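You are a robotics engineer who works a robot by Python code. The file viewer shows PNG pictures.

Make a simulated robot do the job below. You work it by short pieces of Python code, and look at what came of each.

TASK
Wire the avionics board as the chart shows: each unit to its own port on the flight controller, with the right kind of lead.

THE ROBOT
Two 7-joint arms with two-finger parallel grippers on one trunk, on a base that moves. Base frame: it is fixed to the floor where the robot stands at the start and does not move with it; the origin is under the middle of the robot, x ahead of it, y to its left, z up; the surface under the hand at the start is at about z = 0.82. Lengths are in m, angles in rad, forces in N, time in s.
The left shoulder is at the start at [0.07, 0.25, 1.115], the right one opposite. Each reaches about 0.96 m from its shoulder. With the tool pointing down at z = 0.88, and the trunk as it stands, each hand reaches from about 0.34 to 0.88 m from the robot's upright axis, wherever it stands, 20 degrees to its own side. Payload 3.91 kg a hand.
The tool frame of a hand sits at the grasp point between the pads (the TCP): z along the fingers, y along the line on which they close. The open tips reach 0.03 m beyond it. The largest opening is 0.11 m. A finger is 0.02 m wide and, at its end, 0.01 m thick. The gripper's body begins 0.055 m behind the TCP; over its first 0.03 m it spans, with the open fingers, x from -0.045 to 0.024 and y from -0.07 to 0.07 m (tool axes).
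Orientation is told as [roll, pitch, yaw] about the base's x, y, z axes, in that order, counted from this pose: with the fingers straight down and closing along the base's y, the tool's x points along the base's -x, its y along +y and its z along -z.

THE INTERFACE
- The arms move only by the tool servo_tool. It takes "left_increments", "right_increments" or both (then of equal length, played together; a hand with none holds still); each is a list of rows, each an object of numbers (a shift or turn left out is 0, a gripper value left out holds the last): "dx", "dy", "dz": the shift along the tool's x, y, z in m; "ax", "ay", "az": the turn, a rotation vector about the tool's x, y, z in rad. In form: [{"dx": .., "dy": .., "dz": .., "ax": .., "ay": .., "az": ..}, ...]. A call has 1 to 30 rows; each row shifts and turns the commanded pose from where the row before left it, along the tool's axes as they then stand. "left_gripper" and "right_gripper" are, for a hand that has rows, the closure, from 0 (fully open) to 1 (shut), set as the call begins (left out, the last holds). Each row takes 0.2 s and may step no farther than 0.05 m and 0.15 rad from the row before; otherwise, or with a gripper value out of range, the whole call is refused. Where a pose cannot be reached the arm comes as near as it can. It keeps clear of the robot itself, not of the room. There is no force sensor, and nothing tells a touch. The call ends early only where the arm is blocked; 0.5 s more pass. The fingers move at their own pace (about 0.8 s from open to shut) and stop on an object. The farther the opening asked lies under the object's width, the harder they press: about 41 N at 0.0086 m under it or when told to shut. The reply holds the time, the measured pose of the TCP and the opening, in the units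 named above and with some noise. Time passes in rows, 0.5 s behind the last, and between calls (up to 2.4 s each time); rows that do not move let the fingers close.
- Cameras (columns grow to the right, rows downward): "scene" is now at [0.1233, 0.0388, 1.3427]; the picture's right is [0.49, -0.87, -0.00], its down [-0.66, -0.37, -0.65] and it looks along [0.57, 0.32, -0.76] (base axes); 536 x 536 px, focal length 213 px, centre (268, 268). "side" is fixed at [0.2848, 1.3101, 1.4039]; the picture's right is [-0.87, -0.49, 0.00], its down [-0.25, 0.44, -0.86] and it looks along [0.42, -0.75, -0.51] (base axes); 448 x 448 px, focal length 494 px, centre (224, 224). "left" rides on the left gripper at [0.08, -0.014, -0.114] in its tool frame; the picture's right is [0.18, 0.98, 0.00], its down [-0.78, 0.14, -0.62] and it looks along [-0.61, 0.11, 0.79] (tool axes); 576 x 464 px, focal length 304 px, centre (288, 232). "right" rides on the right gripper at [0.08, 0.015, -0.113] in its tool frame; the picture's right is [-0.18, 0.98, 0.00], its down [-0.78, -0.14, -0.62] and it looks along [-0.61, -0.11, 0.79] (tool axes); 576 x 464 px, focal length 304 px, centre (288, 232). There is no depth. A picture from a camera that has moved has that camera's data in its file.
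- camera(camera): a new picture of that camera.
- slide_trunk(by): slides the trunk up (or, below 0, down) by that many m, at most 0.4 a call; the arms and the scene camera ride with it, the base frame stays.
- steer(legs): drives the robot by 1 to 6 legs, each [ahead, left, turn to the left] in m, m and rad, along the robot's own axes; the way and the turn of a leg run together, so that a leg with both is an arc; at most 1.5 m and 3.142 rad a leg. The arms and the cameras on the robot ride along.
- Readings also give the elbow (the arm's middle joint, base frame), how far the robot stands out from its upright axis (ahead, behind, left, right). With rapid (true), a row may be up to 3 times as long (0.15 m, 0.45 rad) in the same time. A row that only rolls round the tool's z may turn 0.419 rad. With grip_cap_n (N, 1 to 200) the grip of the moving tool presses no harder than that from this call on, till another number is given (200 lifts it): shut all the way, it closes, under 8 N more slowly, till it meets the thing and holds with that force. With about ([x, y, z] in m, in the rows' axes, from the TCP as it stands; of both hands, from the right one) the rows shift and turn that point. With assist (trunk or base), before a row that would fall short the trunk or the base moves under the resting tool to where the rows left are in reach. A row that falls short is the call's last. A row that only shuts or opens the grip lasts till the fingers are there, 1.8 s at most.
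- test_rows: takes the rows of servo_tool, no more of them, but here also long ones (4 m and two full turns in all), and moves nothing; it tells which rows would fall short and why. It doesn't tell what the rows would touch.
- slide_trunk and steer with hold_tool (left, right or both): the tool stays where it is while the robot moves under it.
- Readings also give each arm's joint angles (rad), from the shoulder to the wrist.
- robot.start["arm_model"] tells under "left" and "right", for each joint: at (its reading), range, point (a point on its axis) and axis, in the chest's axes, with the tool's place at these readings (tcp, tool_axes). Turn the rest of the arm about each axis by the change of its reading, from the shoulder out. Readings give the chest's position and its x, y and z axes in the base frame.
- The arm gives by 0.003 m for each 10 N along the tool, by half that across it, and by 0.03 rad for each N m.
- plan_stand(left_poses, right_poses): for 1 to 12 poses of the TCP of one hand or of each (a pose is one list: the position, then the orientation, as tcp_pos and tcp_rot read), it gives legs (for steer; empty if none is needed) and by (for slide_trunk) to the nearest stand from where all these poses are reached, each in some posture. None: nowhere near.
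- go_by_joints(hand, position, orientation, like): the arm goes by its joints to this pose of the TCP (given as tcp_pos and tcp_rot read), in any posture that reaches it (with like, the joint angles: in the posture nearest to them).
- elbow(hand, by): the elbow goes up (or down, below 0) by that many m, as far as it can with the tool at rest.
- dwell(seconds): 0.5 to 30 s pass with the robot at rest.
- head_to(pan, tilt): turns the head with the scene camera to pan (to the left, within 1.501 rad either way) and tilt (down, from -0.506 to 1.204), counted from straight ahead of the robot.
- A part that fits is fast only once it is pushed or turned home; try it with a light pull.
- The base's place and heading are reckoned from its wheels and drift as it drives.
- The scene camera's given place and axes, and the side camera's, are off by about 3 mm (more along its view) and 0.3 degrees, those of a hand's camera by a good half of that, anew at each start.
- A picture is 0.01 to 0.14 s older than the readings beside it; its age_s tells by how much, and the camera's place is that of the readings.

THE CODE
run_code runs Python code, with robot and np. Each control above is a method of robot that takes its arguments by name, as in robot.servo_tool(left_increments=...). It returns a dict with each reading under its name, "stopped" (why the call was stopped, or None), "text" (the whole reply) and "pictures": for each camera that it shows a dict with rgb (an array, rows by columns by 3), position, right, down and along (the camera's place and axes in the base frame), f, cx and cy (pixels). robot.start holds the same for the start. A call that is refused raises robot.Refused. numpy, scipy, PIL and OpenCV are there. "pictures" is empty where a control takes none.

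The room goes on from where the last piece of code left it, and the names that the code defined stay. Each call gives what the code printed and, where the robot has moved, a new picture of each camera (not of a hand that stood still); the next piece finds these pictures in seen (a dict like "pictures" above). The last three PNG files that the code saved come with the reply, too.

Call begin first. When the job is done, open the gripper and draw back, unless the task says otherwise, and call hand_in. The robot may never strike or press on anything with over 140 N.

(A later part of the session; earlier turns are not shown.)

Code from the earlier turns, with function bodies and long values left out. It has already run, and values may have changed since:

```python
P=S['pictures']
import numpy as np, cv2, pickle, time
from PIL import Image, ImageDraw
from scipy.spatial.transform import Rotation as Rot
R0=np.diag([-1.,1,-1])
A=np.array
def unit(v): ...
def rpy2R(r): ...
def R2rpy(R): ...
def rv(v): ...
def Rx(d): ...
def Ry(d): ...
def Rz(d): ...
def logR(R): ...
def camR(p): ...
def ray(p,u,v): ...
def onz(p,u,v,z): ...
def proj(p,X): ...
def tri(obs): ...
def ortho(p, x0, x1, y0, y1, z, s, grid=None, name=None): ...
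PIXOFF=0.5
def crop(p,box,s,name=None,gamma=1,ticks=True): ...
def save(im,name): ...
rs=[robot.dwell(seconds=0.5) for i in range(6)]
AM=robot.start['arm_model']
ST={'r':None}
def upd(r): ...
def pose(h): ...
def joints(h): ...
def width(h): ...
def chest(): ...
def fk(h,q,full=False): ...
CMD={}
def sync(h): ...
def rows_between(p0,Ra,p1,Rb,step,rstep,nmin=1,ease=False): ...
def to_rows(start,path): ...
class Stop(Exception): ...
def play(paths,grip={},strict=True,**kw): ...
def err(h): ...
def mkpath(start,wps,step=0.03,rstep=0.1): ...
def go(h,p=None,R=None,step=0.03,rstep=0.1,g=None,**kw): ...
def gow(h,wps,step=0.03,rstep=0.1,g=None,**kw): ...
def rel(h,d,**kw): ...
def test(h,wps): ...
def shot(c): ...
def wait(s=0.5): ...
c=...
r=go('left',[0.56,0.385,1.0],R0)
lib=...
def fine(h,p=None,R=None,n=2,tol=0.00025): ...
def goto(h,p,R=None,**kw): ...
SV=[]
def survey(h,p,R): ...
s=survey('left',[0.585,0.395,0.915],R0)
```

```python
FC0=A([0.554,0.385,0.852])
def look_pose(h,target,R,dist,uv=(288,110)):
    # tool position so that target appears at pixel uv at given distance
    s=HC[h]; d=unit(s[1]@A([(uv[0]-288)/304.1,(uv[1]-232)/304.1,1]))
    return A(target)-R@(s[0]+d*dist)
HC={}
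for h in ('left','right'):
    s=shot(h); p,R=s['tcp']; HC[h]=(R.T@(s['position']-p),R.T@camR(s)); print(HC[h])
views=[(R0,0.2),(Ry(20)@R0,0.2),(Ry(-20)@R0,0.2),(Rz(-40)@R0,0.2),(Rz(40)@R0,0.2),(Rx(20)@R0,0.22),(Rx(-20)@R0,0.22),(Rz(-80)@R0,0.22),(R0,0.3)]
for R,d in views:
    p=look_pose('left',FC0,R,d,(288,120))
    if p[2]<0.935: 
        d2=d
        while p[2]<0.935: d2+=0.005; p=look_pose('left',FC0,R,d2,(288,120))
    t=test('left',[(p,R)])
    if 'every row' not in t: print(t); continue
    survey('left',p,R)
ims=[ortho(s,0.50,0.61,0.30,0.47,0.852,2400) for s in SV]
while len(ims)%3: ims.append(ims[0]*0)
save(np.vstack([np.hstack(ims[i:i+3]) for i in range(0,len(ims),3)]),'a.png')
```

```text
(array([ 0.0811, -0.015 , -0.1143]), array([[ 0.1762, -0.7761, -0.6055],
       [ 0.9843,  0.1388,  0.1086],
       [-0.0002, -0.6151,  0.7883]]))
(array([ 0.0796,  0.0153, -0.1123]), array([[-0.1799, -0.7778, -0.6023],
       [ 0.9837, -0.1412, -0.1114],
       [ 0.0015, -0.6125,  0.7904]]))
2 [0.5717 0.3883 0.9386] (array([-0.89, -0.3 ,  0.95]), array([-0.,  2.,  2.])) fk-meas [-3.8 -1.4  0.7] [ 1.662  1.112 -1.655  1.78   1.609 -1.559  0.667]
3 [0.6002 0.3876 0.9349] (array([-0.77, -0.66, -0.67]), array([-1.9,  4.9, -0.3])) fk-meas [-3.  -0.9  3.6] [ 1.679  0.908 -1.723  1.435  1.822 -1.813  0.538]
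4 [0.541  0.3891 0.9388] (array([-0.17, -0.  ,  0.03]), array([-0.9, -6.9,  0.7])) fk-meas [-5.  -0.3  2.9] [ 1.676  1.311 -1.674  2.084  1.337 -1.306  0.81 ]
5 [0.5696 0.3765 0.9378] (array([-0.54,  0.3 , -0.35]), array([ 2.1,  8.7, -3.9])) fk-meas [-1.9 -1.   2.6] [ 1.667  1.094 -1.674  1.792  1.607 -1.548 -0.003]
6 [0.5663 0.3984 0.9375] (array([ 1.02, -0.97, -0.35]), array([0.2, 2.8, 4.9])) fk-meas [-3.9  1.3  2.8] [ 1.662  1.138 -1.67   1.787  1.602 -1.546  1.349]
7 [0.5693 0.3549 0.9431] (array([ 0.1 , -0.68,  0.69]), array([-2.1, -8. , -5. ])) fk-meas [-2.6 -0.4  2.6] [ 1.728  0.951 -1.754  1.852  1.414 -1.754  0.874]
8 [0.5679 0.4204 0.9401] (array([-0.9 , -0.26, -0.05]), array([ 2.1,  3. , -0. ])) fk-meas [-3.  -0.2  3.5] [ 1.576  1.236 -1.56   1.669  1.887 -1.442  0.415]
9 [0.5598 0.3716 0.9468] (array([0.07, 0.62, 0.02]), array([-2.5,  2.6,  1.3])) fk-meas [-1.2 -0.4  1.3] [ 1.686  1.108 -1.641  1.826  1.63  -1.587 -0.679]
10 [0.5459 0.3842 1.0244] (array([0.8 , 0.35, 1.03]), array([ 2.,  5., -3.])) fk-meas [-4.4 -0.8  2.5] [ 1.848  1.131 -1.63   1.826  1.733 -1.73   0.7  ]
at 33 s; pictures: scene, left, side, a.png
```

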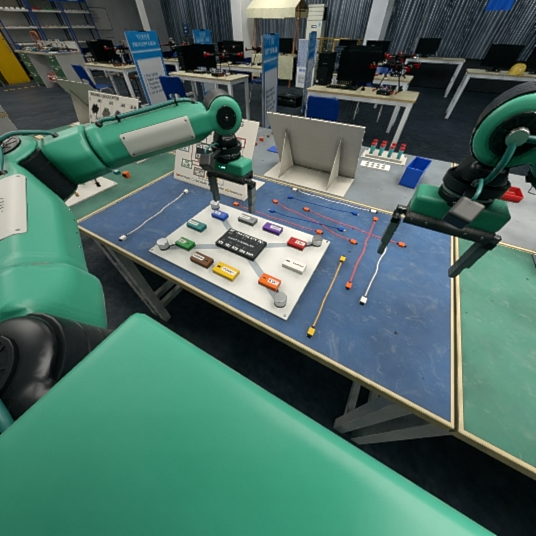

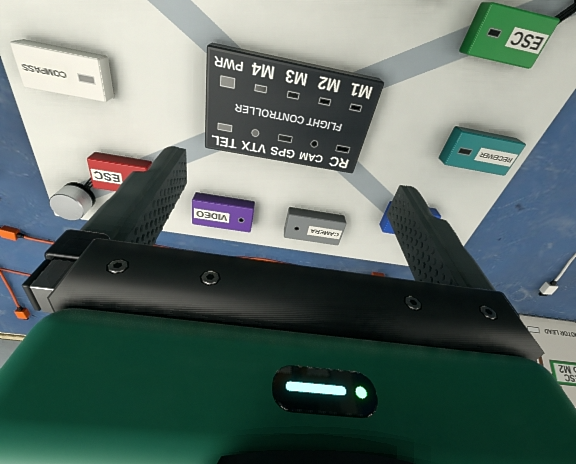

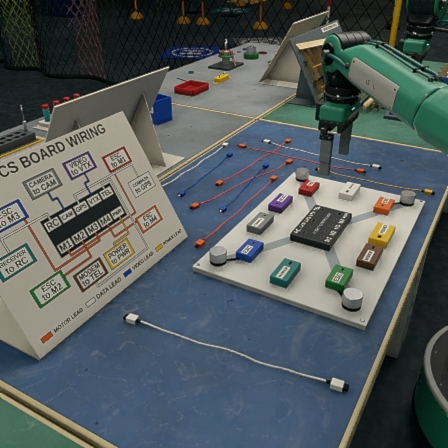

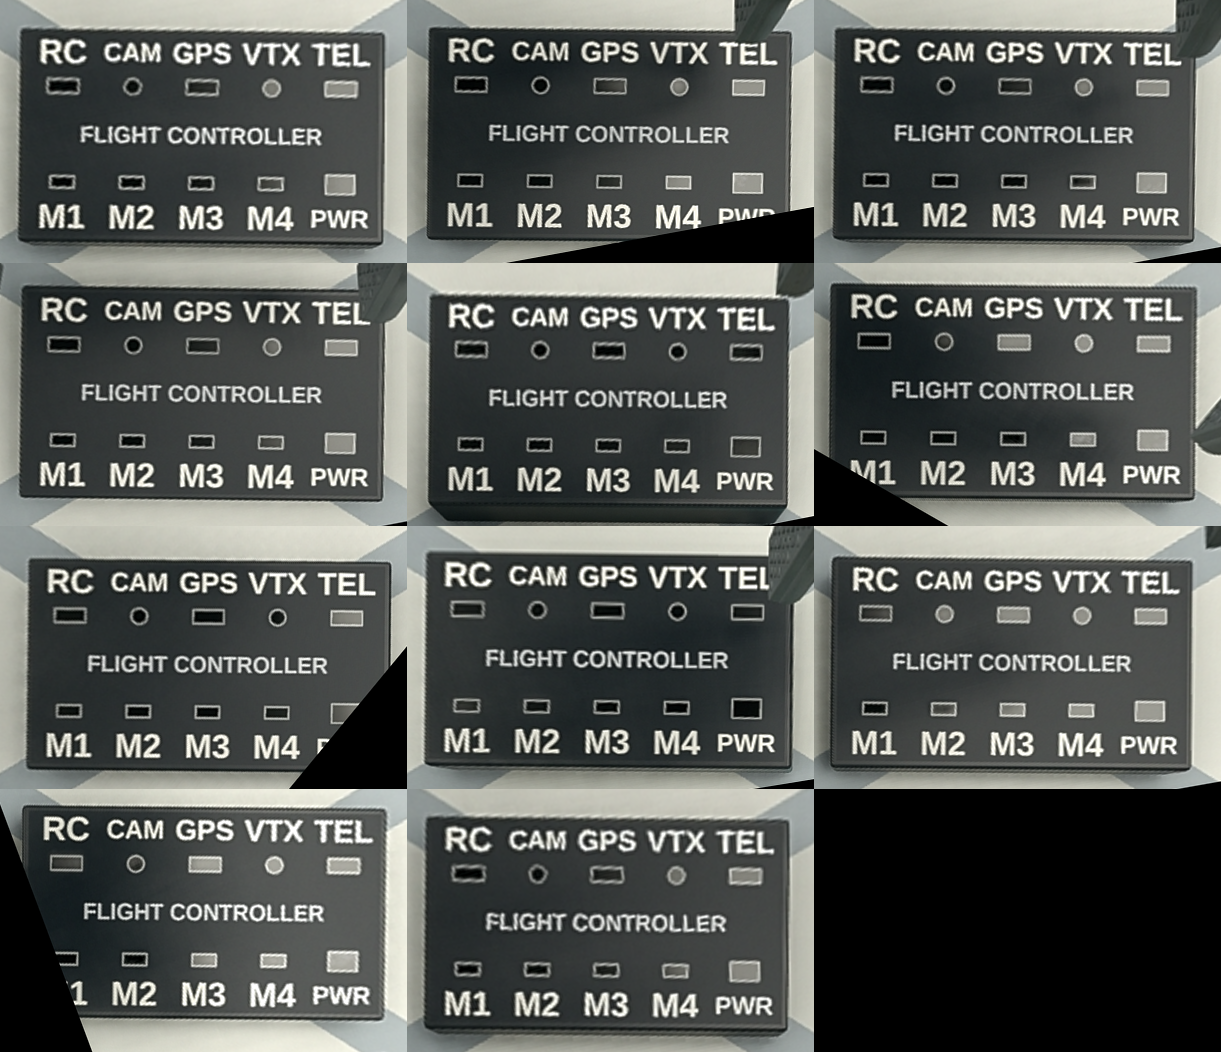

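```python
from scipy.optimize import least_squares
for s in SV:
    p,R=s['tcp']; print(np.round((R.T@(s['position']-p))*1000,2), np.round(logR(HC['left'][1].T@R.T@camR(s))*1000,1), s['age_s'])
def gray(im): return cv2.cvtColor(im,cv2.COLOR_RGB2GRAY).astype(np.float32)
def subpix(r):
    _,m,_,(c,rr)=cv2.minMaxLoc(r)
    dc=dr=0
    if 0<c<r.shape[1]-1: dc=.5*(r[rr,c-1]-r[rr,c+1])/(r[rr,c-1]-2*r[rr,c]+r[rr,c+1])
    if 0<rr<r.shape[0]-1: dr=.5*(r[rr-1,c]-r[rr+1,c])/(r[rr-1,c]-2*r[rr,c]+r[rr+1,c])
    return c+dc,rr+dr,m
def match_patch(ref,Xref,s,Xg,hx,hy,srch=0.007,sc=4000):
    T=gray(ortho(ref,Xref[0]-hx,Xref[0]+hx+1e-7,Xref[1]-hy,Xref[1]+hy+1e-7,Xref[2],sc))
    I=gray(ortho(s,Xg[0]-hx-srch,Xg[0]+hx+srch+1e-7,Xg[1]-hy-srch,Xg[1]+hy+srch+1e-7,Xg[2],sc))
    c,r_,m=subpix(cv2.matchTemplate(I,T,cv2.TM_CCOEFF_NORMED))
    X=A([Xg[0]+srch-r_/sc,Xg[1]+srch-c/sc,Xg[2]])
    return proj(s,X),m
FEAT=[A([x,y,0.852]) for x in (0.5885,0.520) for y in (0.443,0.414,0.385,0.356,0.327)]+[A([0.554,y,0.852]) for y in(0.425,0.40,0.37,0.345)]
OBS=[]
for i,s in enumerate(SV):
    for j,X in enumerate(FEAT):
        uv,m=match_patch(SV[2],X,s,X,0.007,0.012)
        if m>0.9: OBS.append((i,j,uv))
print(len(OBS))
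def mkcam(s,x,mode):
    if mode=='cam': p,R=s['position'],camR(s)
    else:
        pt,Rt=s['tcp']; p=pt+Rt@HC['left'][0]; R=Rt@HC['left'][1]
    R2=R@rv(x[3:6]); return dict(position=p+R@x[:3],right=R2[:,0],down=R2[:,1],along=R2[:,2],f=s['f'],cx=s['cx'],cy=s['cy'],rgb=s['rgb'])
for mode in('cam','tcp'):
    def res(x):
        cams=[mkcam(s,x,mode) for s in SV]; Xs=x[6:].reshape(-1,3)
        return np.concatenate([proj(cams[i],Xs[j])-uv for i,j,uv in OBS])
    o=least_squares(res,np.r_[np.zeros(6),np.ravel(FEAT)],x_scale=1e-3)
    print(mode,np.sqrt(np.mean(o.fun**2)),o.x[:6]*1000); print(o.x[6:].reshape(-1,3))
    f=o.fun.reshape(-1,2)
    print([np.round(f[[k for k,ob in enumerate(OBS) if ob[0]==i]].mean(0),2) for i in range(len(SV))])
```

```text
[  79.3   -15.49 -115.51] [ 1.4  1.8 -2.4] 0.114
[  81.09  -15.03 -114.26] [-0. -0.  0.] 0.098
[  79.83  -15.   -112.74] [ 0.2 -0.1 -3.5] 0.099
[  78.72  -14.41 -114.43] [ 1.4 -1.3 -1.7] 0.1
[  79.85  -14.99 -113.59] [-1.   2.  -2.5] 0.117
[  79.13  -14.41 -115.71] [-0.5  2.1 -2.4] 0.102
[  80.39  -14.29 -113.97] [-0.   0.9 -1.7] 0.103
[  79.83  -13.54 -113.83] [-0.8  0.4 -0.8] 0.105
[  79.76  -13.21 -115.02] [-0.7 -0.7 -1.4] 0.122
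[  79.1   -12.99 -114.25] [-3.8 -0.3 -2.4] 0.124
[  79.1   -14.67 -113.74] [-1.2  1.9 -4.1] 0.126
150
cam 0.6302772366456729 [ -2.4083  -0.4907   2.7701  -0.787  -10.047    8.8987]
[[0.5912 0.4389 0.85  ]
 [0.5909 0.4097 0.85  ]
 [0.5905 0.3807 0.85  ]
 [0.5902 0.3516 0.8501]
 [0.5898 0.3224 0.8501]
 [0.5226 0.4396 0.85  ]
 [0.5221 0.4107 0.8502]
 [0.5218 0.3816 0.8502]
 [0.5214 0.3525 0.8503]
 [0.521  0.3237 0.8505]
 [0.5564 0.4212 0.85  ]
 [0.5561 0.3962 0.8501]
 [0.5557 0.3661 0.8501]
 [0.5554 0.341  0.8502]]
[array([0.38, 0.65]), array([0.24, 0.15]), array([-0.63, -0.23]), array([ 0.78, -1.06]), array([ 0.09, -0.61]), array([-0.5 ,  0.35]), array([0.58, 0.93]), array([-0.96, -0.2 ]), array([-0.59,  0.69]), array([ 0.83, -0.18]), array([-0.15, -0.42])]
tcp 0.8224250863045448 [  0.1408   2.6228  -6.6966 -10.3036 -18.5103  21.1979]
[[0.5934 0.4421 0.8518]
 [0.5927 0.4118 0.8513]
 [0.592  0.3815 0.8509]
 [0.5913 0.351  0.8506]
 [0.5905 0.3204 0.8503]
 [0.5219 0.4441 0.8514]
 [0.521  0.414  0.8509]
 [0.5201 0.3837 0.8505]
 [0.5193 0.3532 0.8502]
 [0.5184 0.323  0.8502]
 [0.5568 0.4244 0.8512]
 [0.5562 0.3983 0.8509]
 [0.5554 0.3668 0.8505]
 [0.5547 0.3405 0.8502]]
[array([-0.51,  0.38]), array([-0.15, -0.85]), array([-1.71, -1.27]), array([ 0.28, -0.41]), array([-0.3 , -0.38]), array([-0.44,  0.53]), array([0.46, 1.39]), array([ 0.8, -0.2]), array([0.61, 1.47]), array([ 0.99, -0.11]), array([ 0.05, -0.47])]
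at 33 s; pictures: none, as the robot has not moved
```

```python
s1=survey('right',[0.60,-0.02,0.92],R0)
s2=survey('right',[0.585,-0.01,0.875],R0)
crop(s2,(180,0,460,200),5,'a.png')
ortho(s2,0.50,0.60,-0.075,0.04,0.828,10000,0.01,'b.png')
```

```text
11 [ 0.5988 -0.0216  0.9223] (array([-1.2, -1.5,  2.3]), array([-1., -0.,  1.])) fk-meas [-3.5  0.7  2.5] [ 1.578  0.34  -1.573  1.573 -1.567  1.571 -1.908]
12 [ 0.5838 -0.0103  0.8741] (array([-1.2, -0.2, -0.9]), array([-1., -0.,  1.])) fk-meas [-1.5 -0.9  4.2] [ 1.511  0.323 -1.621  1.593 -1.632  1.503 -1.866]
at 38 s; pictures: scene, right, side, a.png, b.png
```

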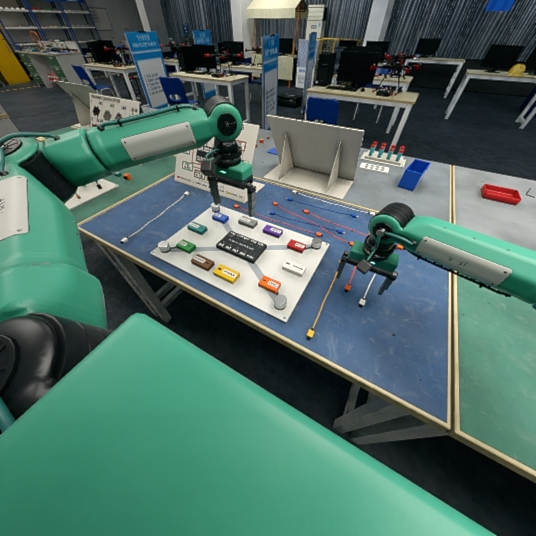

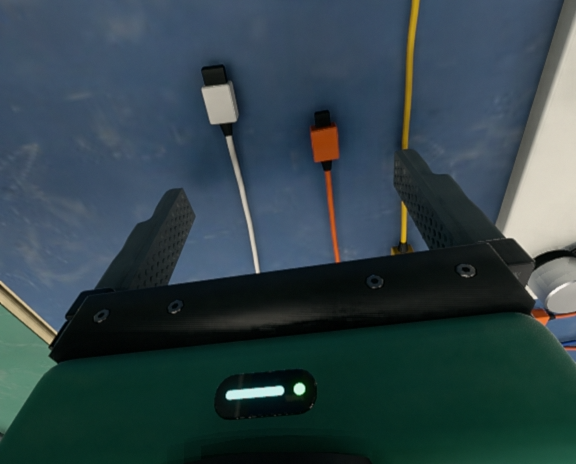

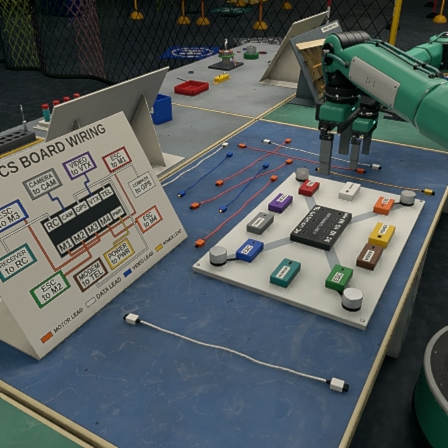

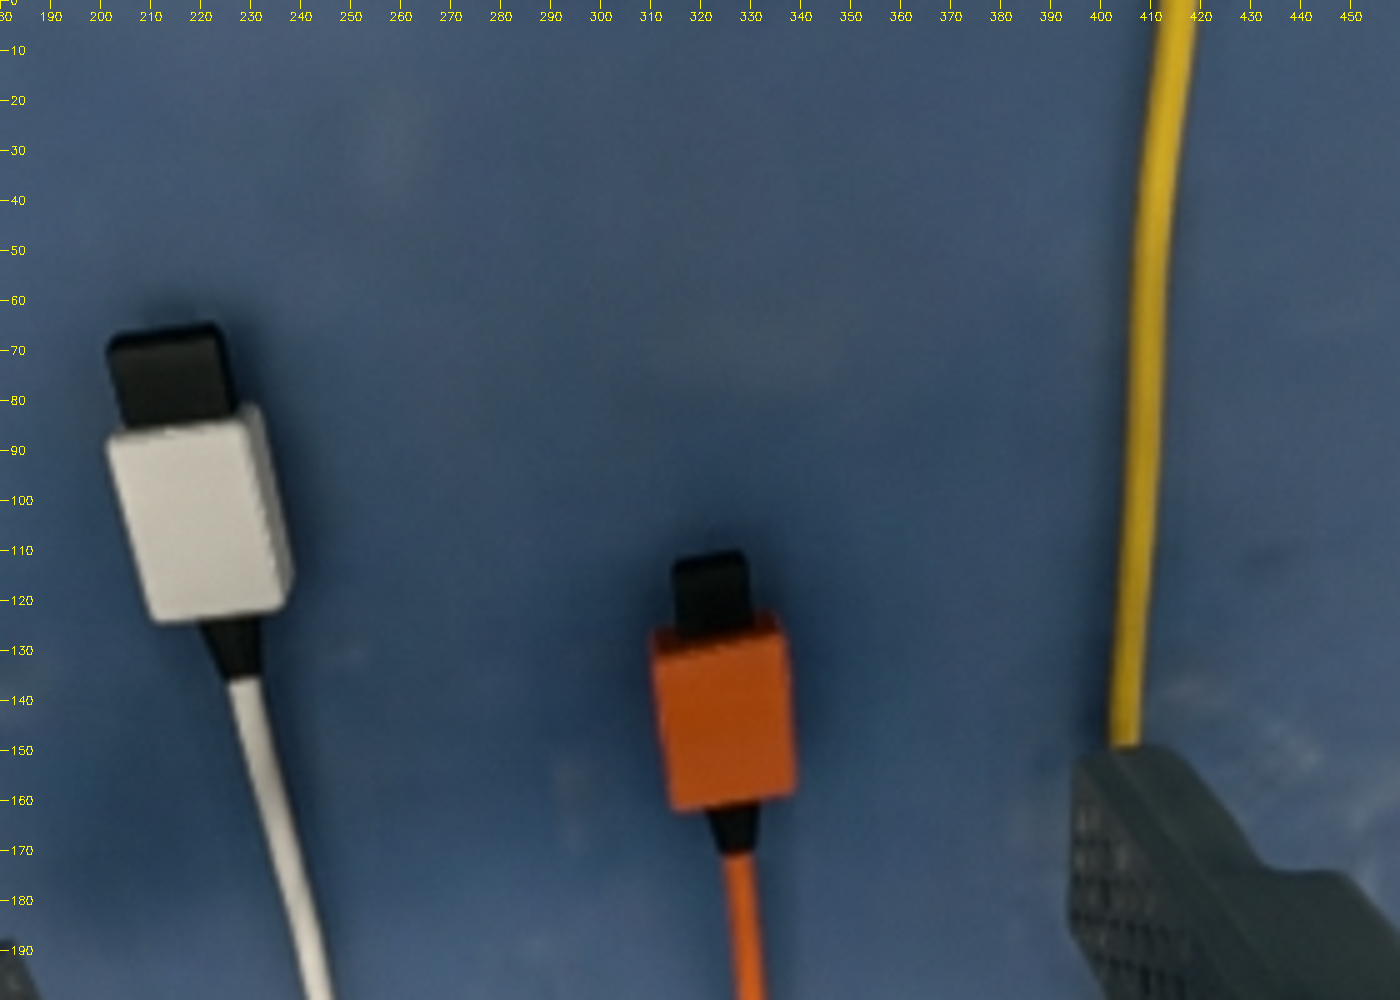

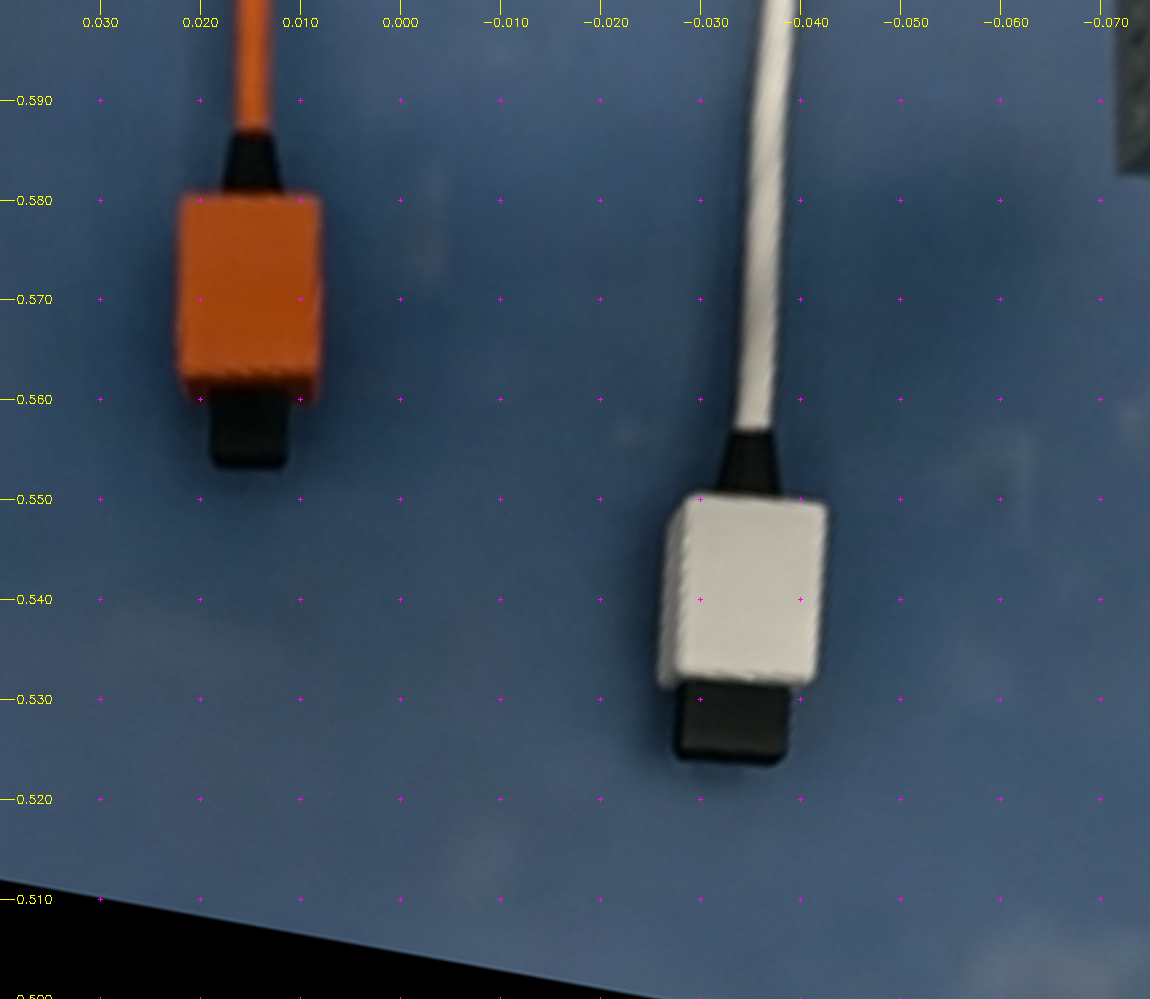

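```python
sync('right'); go('right',[0.55,-0.02,1.02],R0)
sync('left'); go('left',[0.55,0.30,1.06],R0,g=0.85)
# right camera looks along +y at the left gripper
Rr=Rx(50)@Rz(90)@R0
print(Rr)
pr=A([0.54,0.10,1.04])
print(test('right',[(pr,Rr)]))
```

```text
[[-0.     -1.      0.    ]
 [-0.6428  0.      0.766 ]
 [-0.766   0.     -0.6428]]
right hand would fall short: row 1 (row 1: joint 7 at its end (1 is at the shoulder); short by 0.022 m and 0.297 rad; another posture of the arm reaches the last pose; with assist the robot looks for a place from which the rows are in reach)
at 41 s; pictures: scene, right, left, side
```

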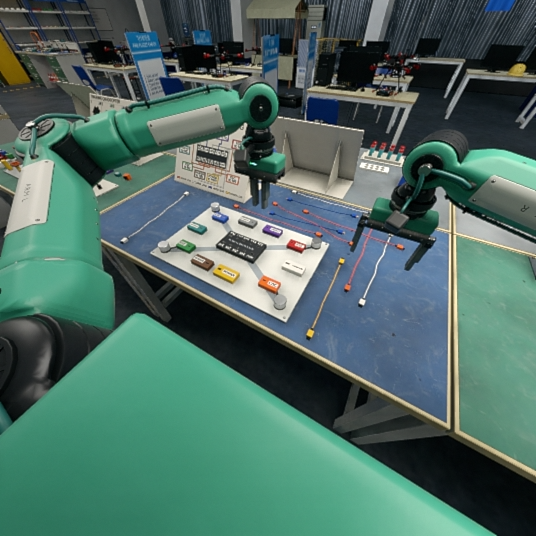

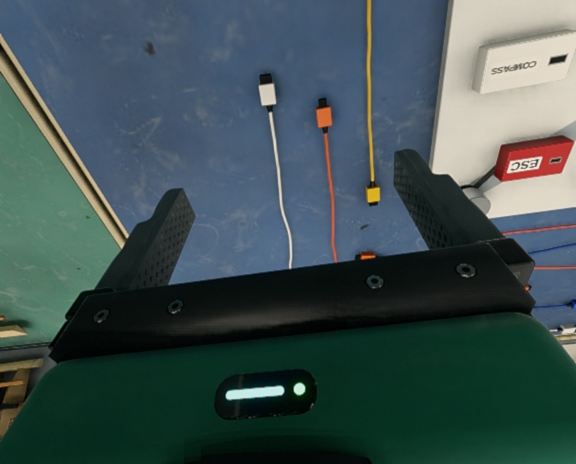

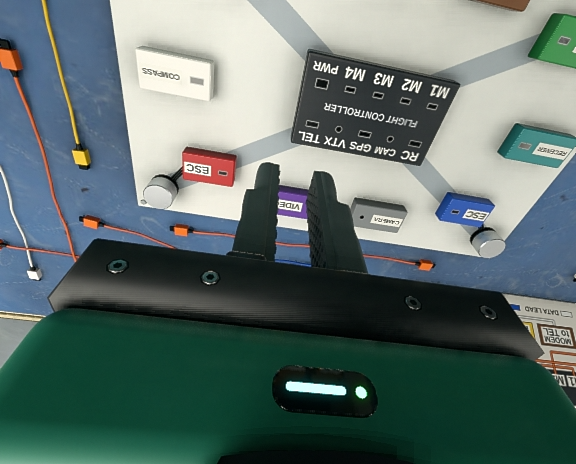

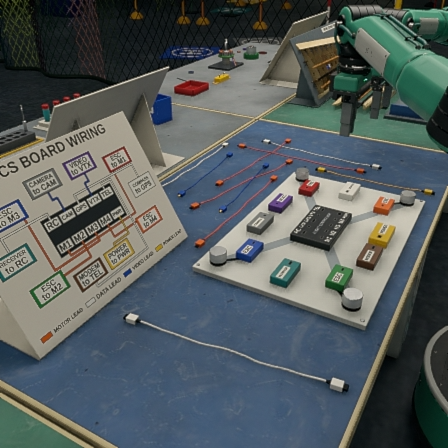

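```python
Rr=Rx(90)@R0
pr=A([0.59,0.13,1.12])
print(test('right',[([0.57,0.03,1.10],Rx(50)@R0),(pr,Rr)]))
gow('right',[([0.57,0.03,1.10],Rx(50)@R0),(pr,Rr)]); wait()
sr=shot('right'); pl,Rl=pose('left')
def orthoP(p,O,U,V,u0,u1,v0,v1,s,grid=0.01,name=None,gamma=1):
    us=u0+(np.arange(int((u1-u0)*s))+.5)/s; vs=v0+(np.arange(int((v1-v0)*s))+.5)/s
    X=O+us[None,:,None]*U+vs[:,None,None]*V
    uv=proj(p,X).astype(np.float32)-PIXOFF
    im=cv2.remap(p['rgb'],uv[...,0],uv[...,1],cv2.INTER_CUBIC)
    if gamma!=1: im=(255*(im/255.)**gamma).astype(np.uint8)
    if grid:
        for u in np.arange(np.ceil(u0/grid),u1/grid)*grid:
            cv2.putText(im,'%d'%round(u*1000),(int((u-u0)*s)-10,12),0,0.38,(255,255,0),1)
            for v in np.arange(np.ceil(v0/grid),v1/grid)*grid:
                cv2.drawMarker(im,(int((u-u0)*s),int((v-v0)*s)),(255,0,255),cv2.MARKER_CROSS,5,1)
        for v in np.arange(np.ceil(v0/grid),v1/grid)*grid: cv2.putText(im,'%d'%round(v*1000),(2,int((v-v0)*s)+4),0,0.38,(255,255,0),1)
    if name: save(im,name)
    return im
orthoP(sr,pl-Rl[:,1]*0.015,Rl[:,0],Rl[:,2],-0.08,0.13,-0.2,0.05,4500,0.01,'a.png',0.6)
```

```text
every row is in reach
at 46 s; pictures: scene, right, side, a.png
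```

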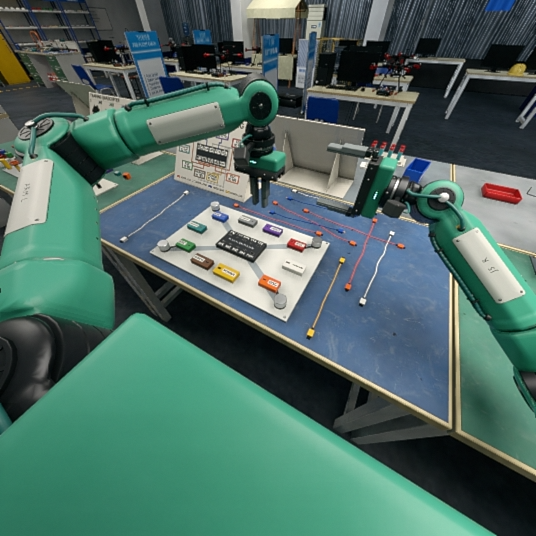

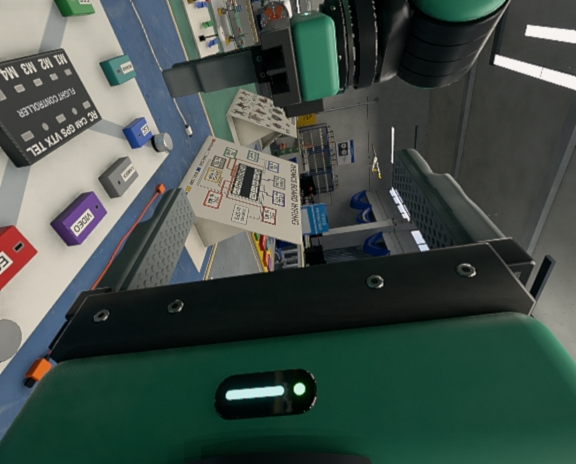

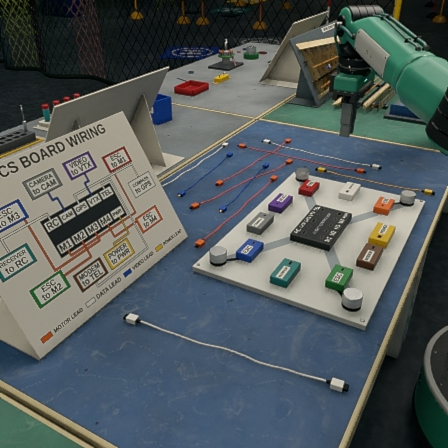

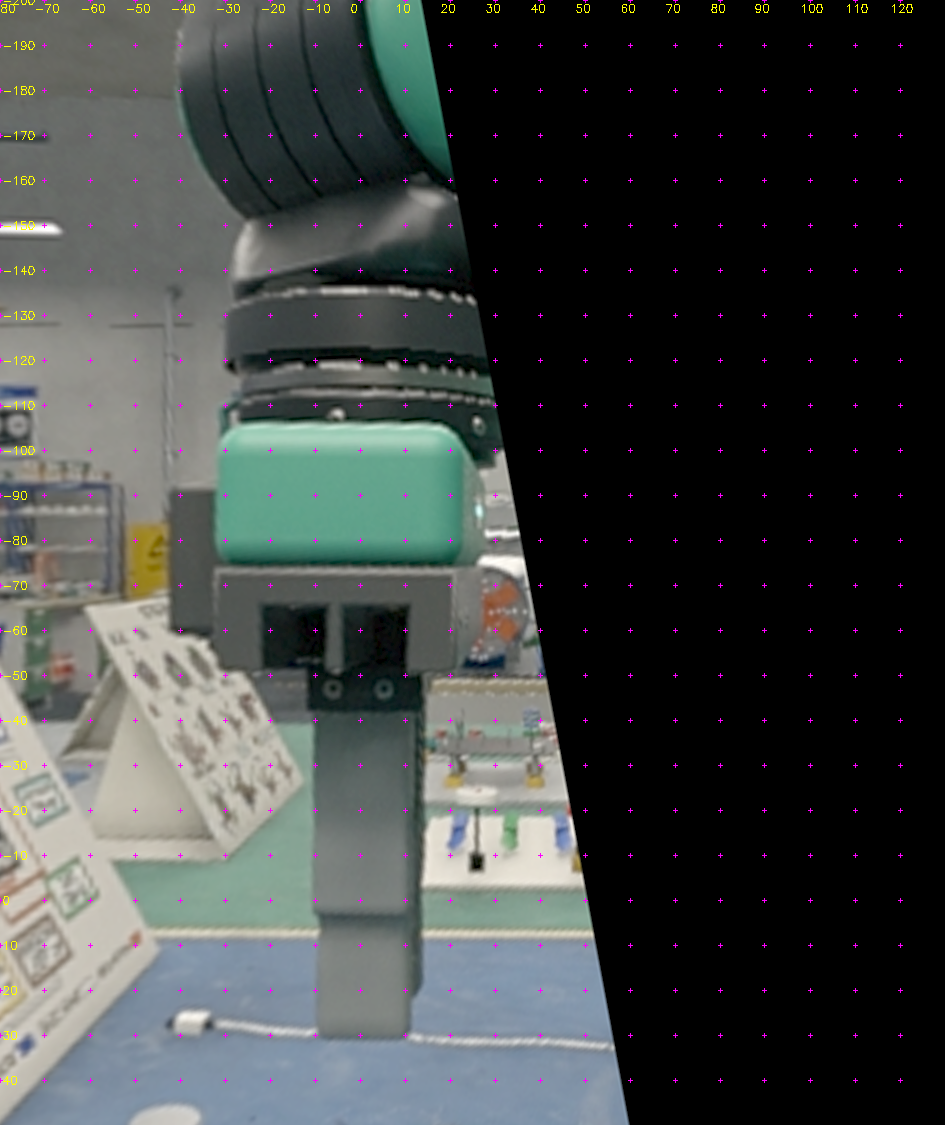

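```python
go('right',[0.50,0.12,1.15],Rr); wait()
sr=shot('right'); pl,Rl=pose('left')
a=orthoP(sr,pl-Rl[:,1]*0.015,Rl[:,0],Rl[:,2],-0.06,0.13,-0.2,0.05,3500,0.01,None,0.6)
go('right',[0.58,0.12,1.09],Rr)
go('left',None,Rz(-90)@R0); wait()
sr=shot('right'); pl,Rl=pose('left'); print(width('left'))
b=orthoP(sr,pl,Rl[:,1],Rl[:,2],-0.09,0.09,-0.2,0.05,3500,0.01,None,0.6)
save(np.hstack([a,b]),'a.png')
orthoP(sr,pl,Rl[:,1],Rl[:,2],-0.04,0.04,-0.06,0.04,10000,0.01,'b.png',0.6)
```

```text
0.0166
at 53 s; pictures: scene, right, left, side, a.png, b.png
```

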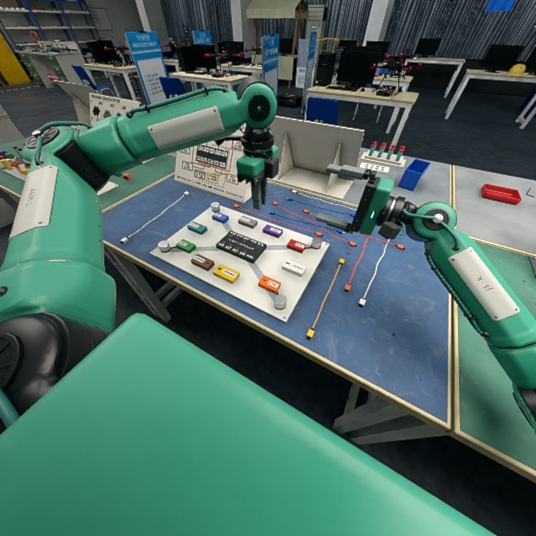

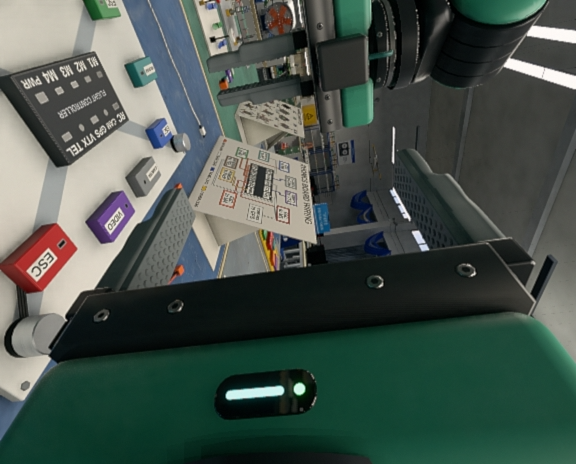

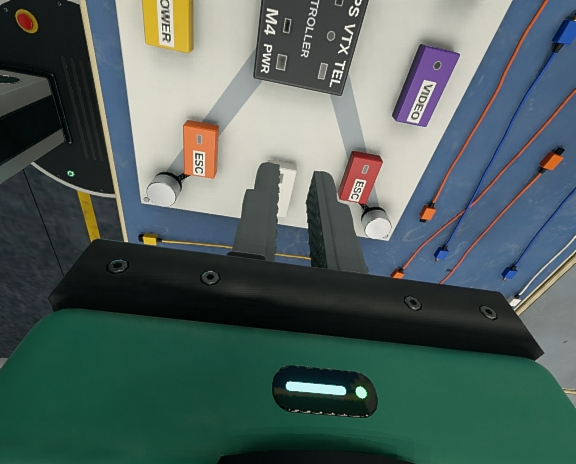

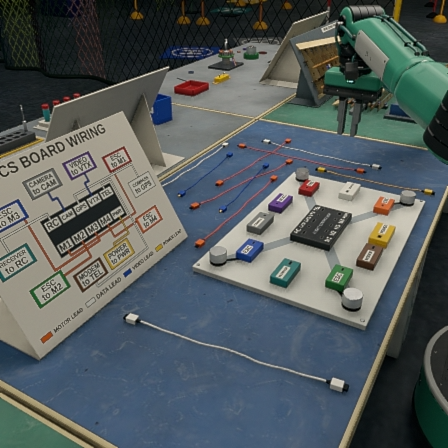

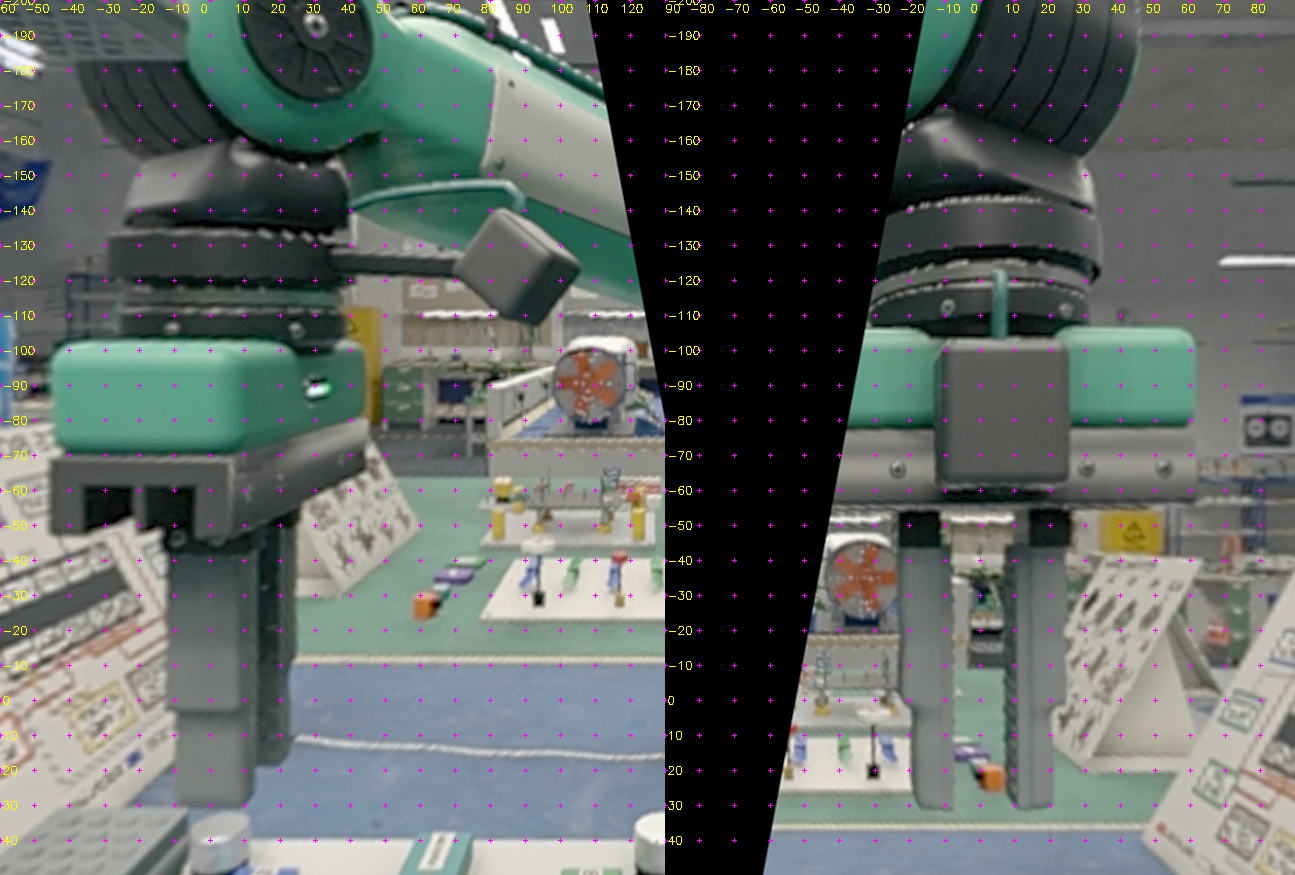

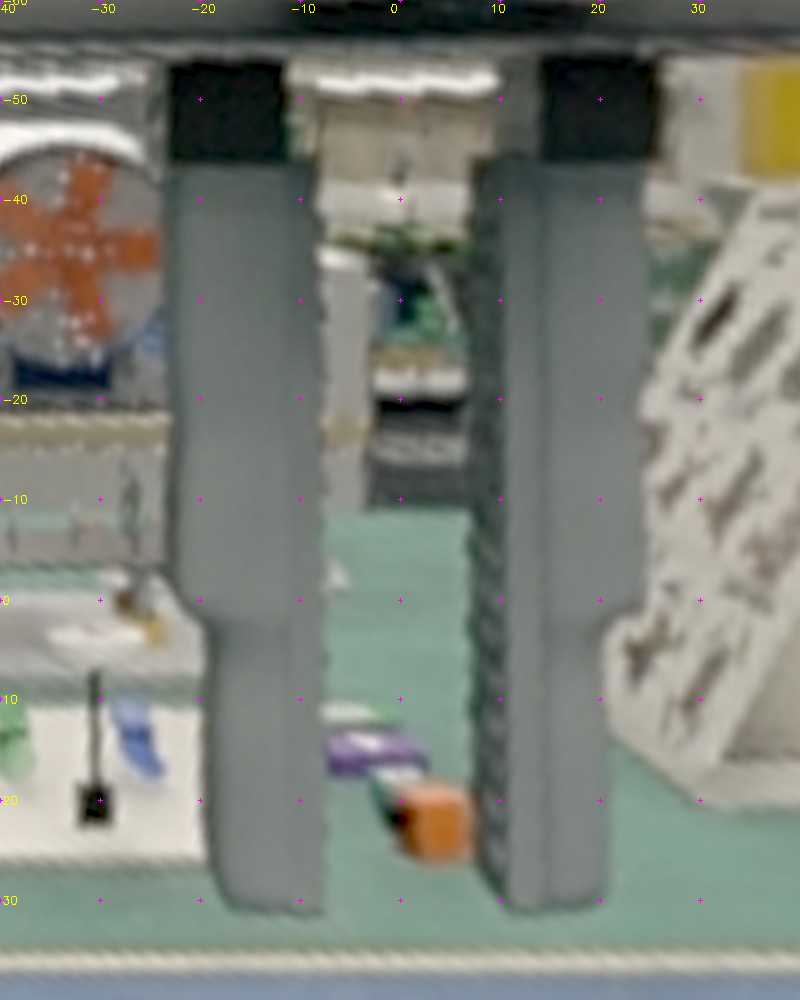

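```python
go('left',[0.5,0.40,1.08],R0)
gow('right',[([0.55,0.0,1.10],Rx(45)@R0),([0.45,-0.15,1.05],R0)])
R=Rz(-60)@R0
print(test('left',[([0.32,0.5,1.0],R)]))
go('left',[0.32,0.5,1.0],R); wait()
s=shot('left'); crop(s,(0,0,576,300),2.4,'a.png',0.6)
r=upd(robot.head_to(pan=-0.7,tilt=1.0)); s2=shot('scene'); crop(s2,(0,0,536,536),2,'b.png',0.6)
r=upd(robot.head_to(pan=0.7,tilt=1.1)); s3=shot('scene'); crop(s3,(0,0,536,536),2,'c.png',0.6)
```

```text
every row is in reach
at 67 s; pictures: scene, right, left, side, a.png, b.png, c.png
```

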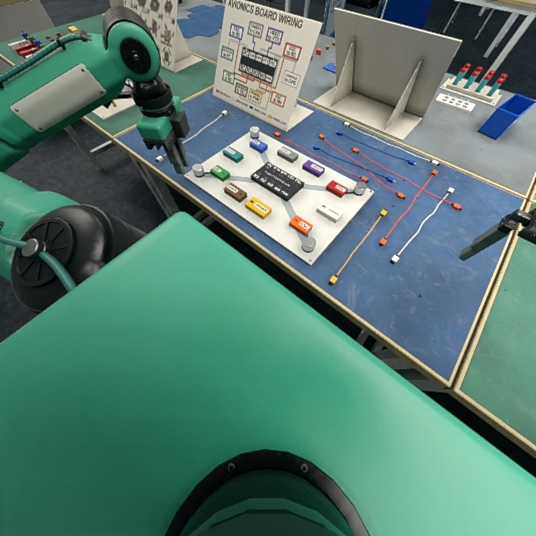

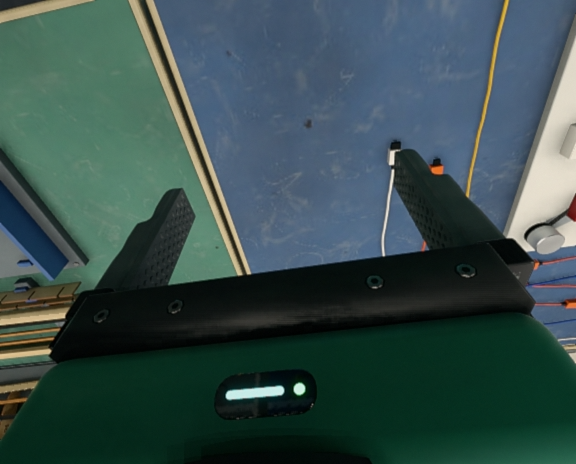

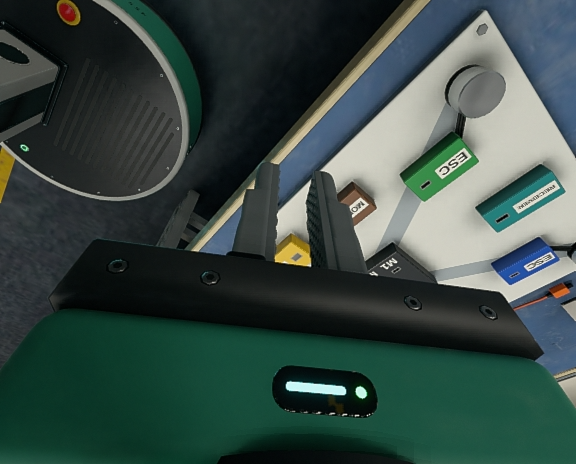

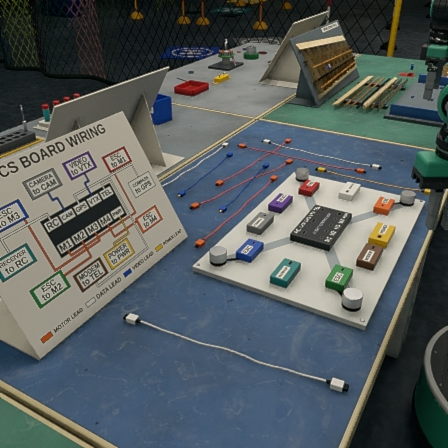

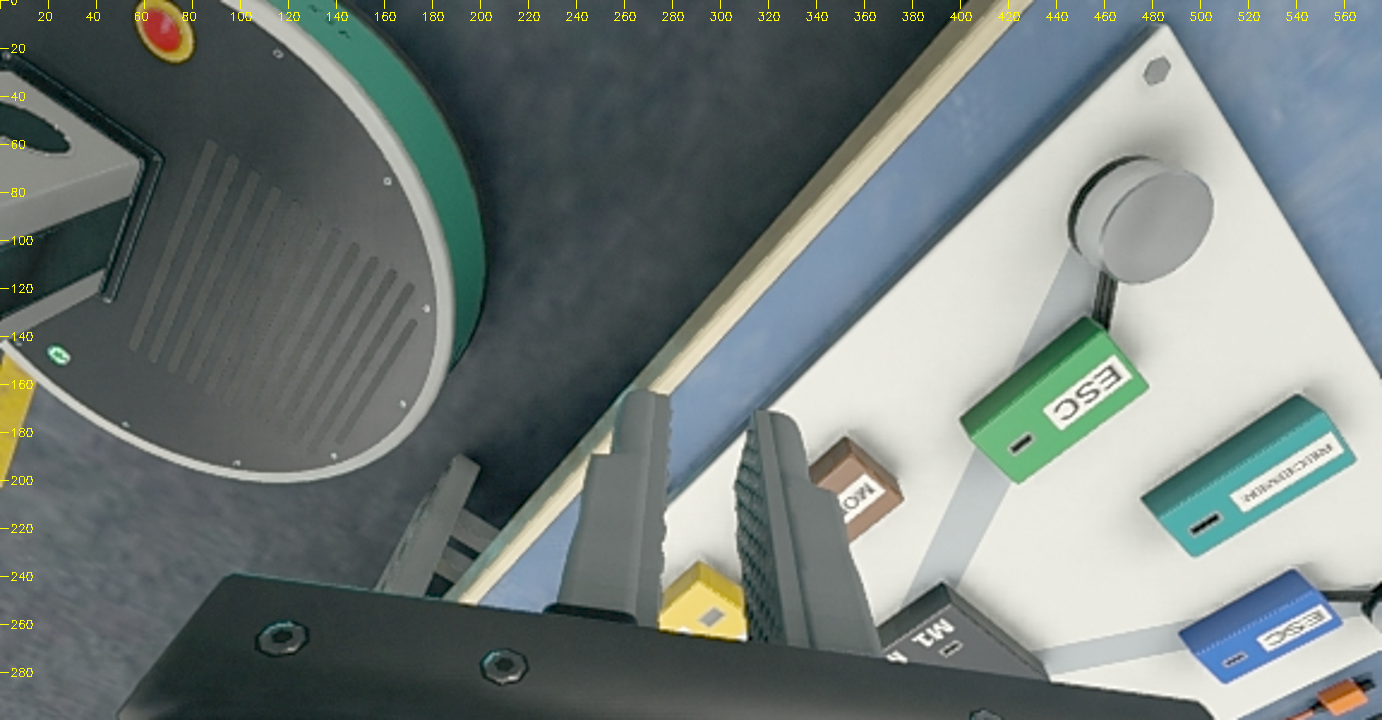

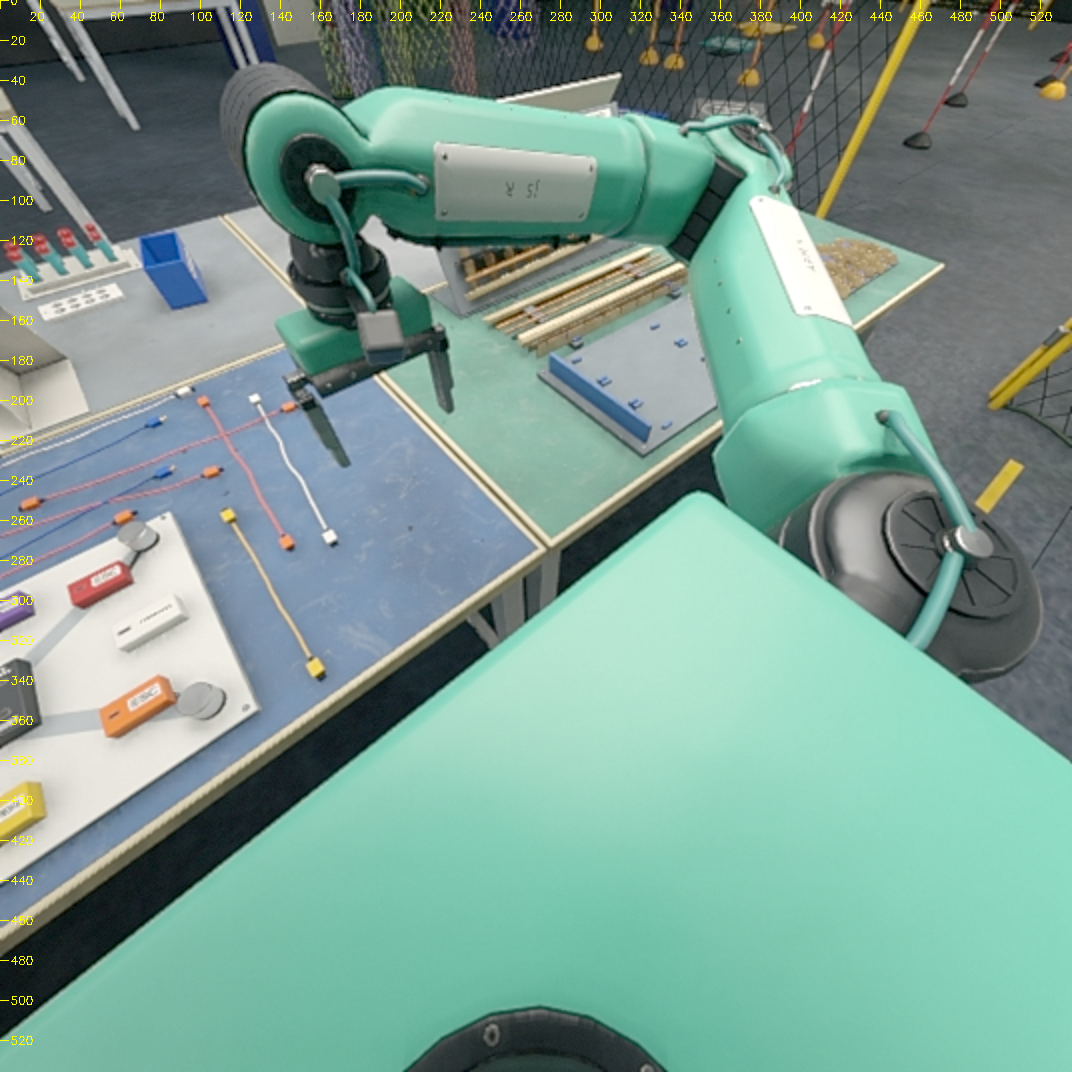

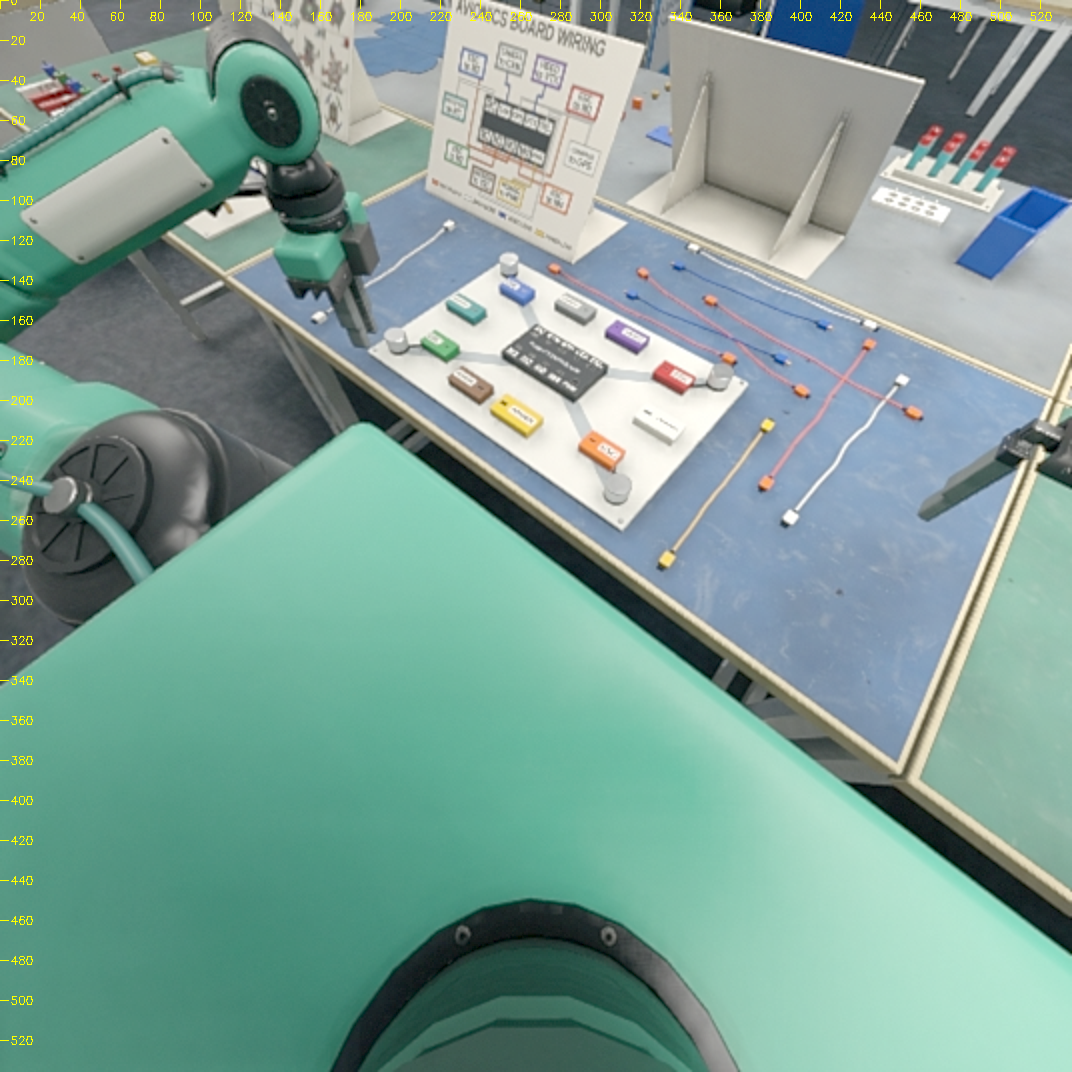

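```python
wps=[([0.22,0.56,1.0],Rz(-20)@R0),([0.21,0.56,0.80],Rz(-20)@Ry(-25)@R0)]
print(test('left',wps))
gow('left',wps,g=0); wait()
s=shot('left'); save(crop(s,(0,0,576,300),2.4,None,0.45,False)[::-1,::-1].copy(),'a.png'); print(ST['r']['text'])
ortho(s,0.1,1.2,-0.5,1.3,0.0,600,0.1,'b.png'); im=np.array(Image.open('b.png')); save((255*(im/255.)**0.45).astype(np.uint8),'b.png')
```

```text
every row is in reach
clock: 70.7
left_tcp_pos: [0.2108, 0.558, 0.7987]
left_tcp_rot: [0.004, -0.441, -0.348]
left_width: 0.1102
left_joint angles: [1.606, 2.395, -2.053, 2.244, 1.494, -0.841, -0.565]
left_elbow: [-0.2116, 0.5365, 1.0979]
right_tcp_pos: [0.4489, -0.1499, 1.0514]
right_tcp_rot: [0.004, 0.003, -0.001]
right_width: 0.1098
right_joint angles: [1.724, 0.744, -1.382, 2.126, -1.316, 1.752, -1.724]
right_elbow: [0.3737, -0.5055, 1.1691]
trunk travel left (down, up): [-0.549, 0.391]
robot x, y, heading: [0.0024, -0.001, -0.005]
stands out: [0.495, 0.29, 0.638, 0.58]
chest position: [0.002, 0.0005, 1.1164]
chest axes: [[1.0, 0.0, -0.0016], [0.0, 1.0, -0.0009], [0.0016, 0.0009, 1.0]]
head pan, tilt: [0.698, 1.101]
at 71 s; pictures: scene, left, side, a.png, b.png
```

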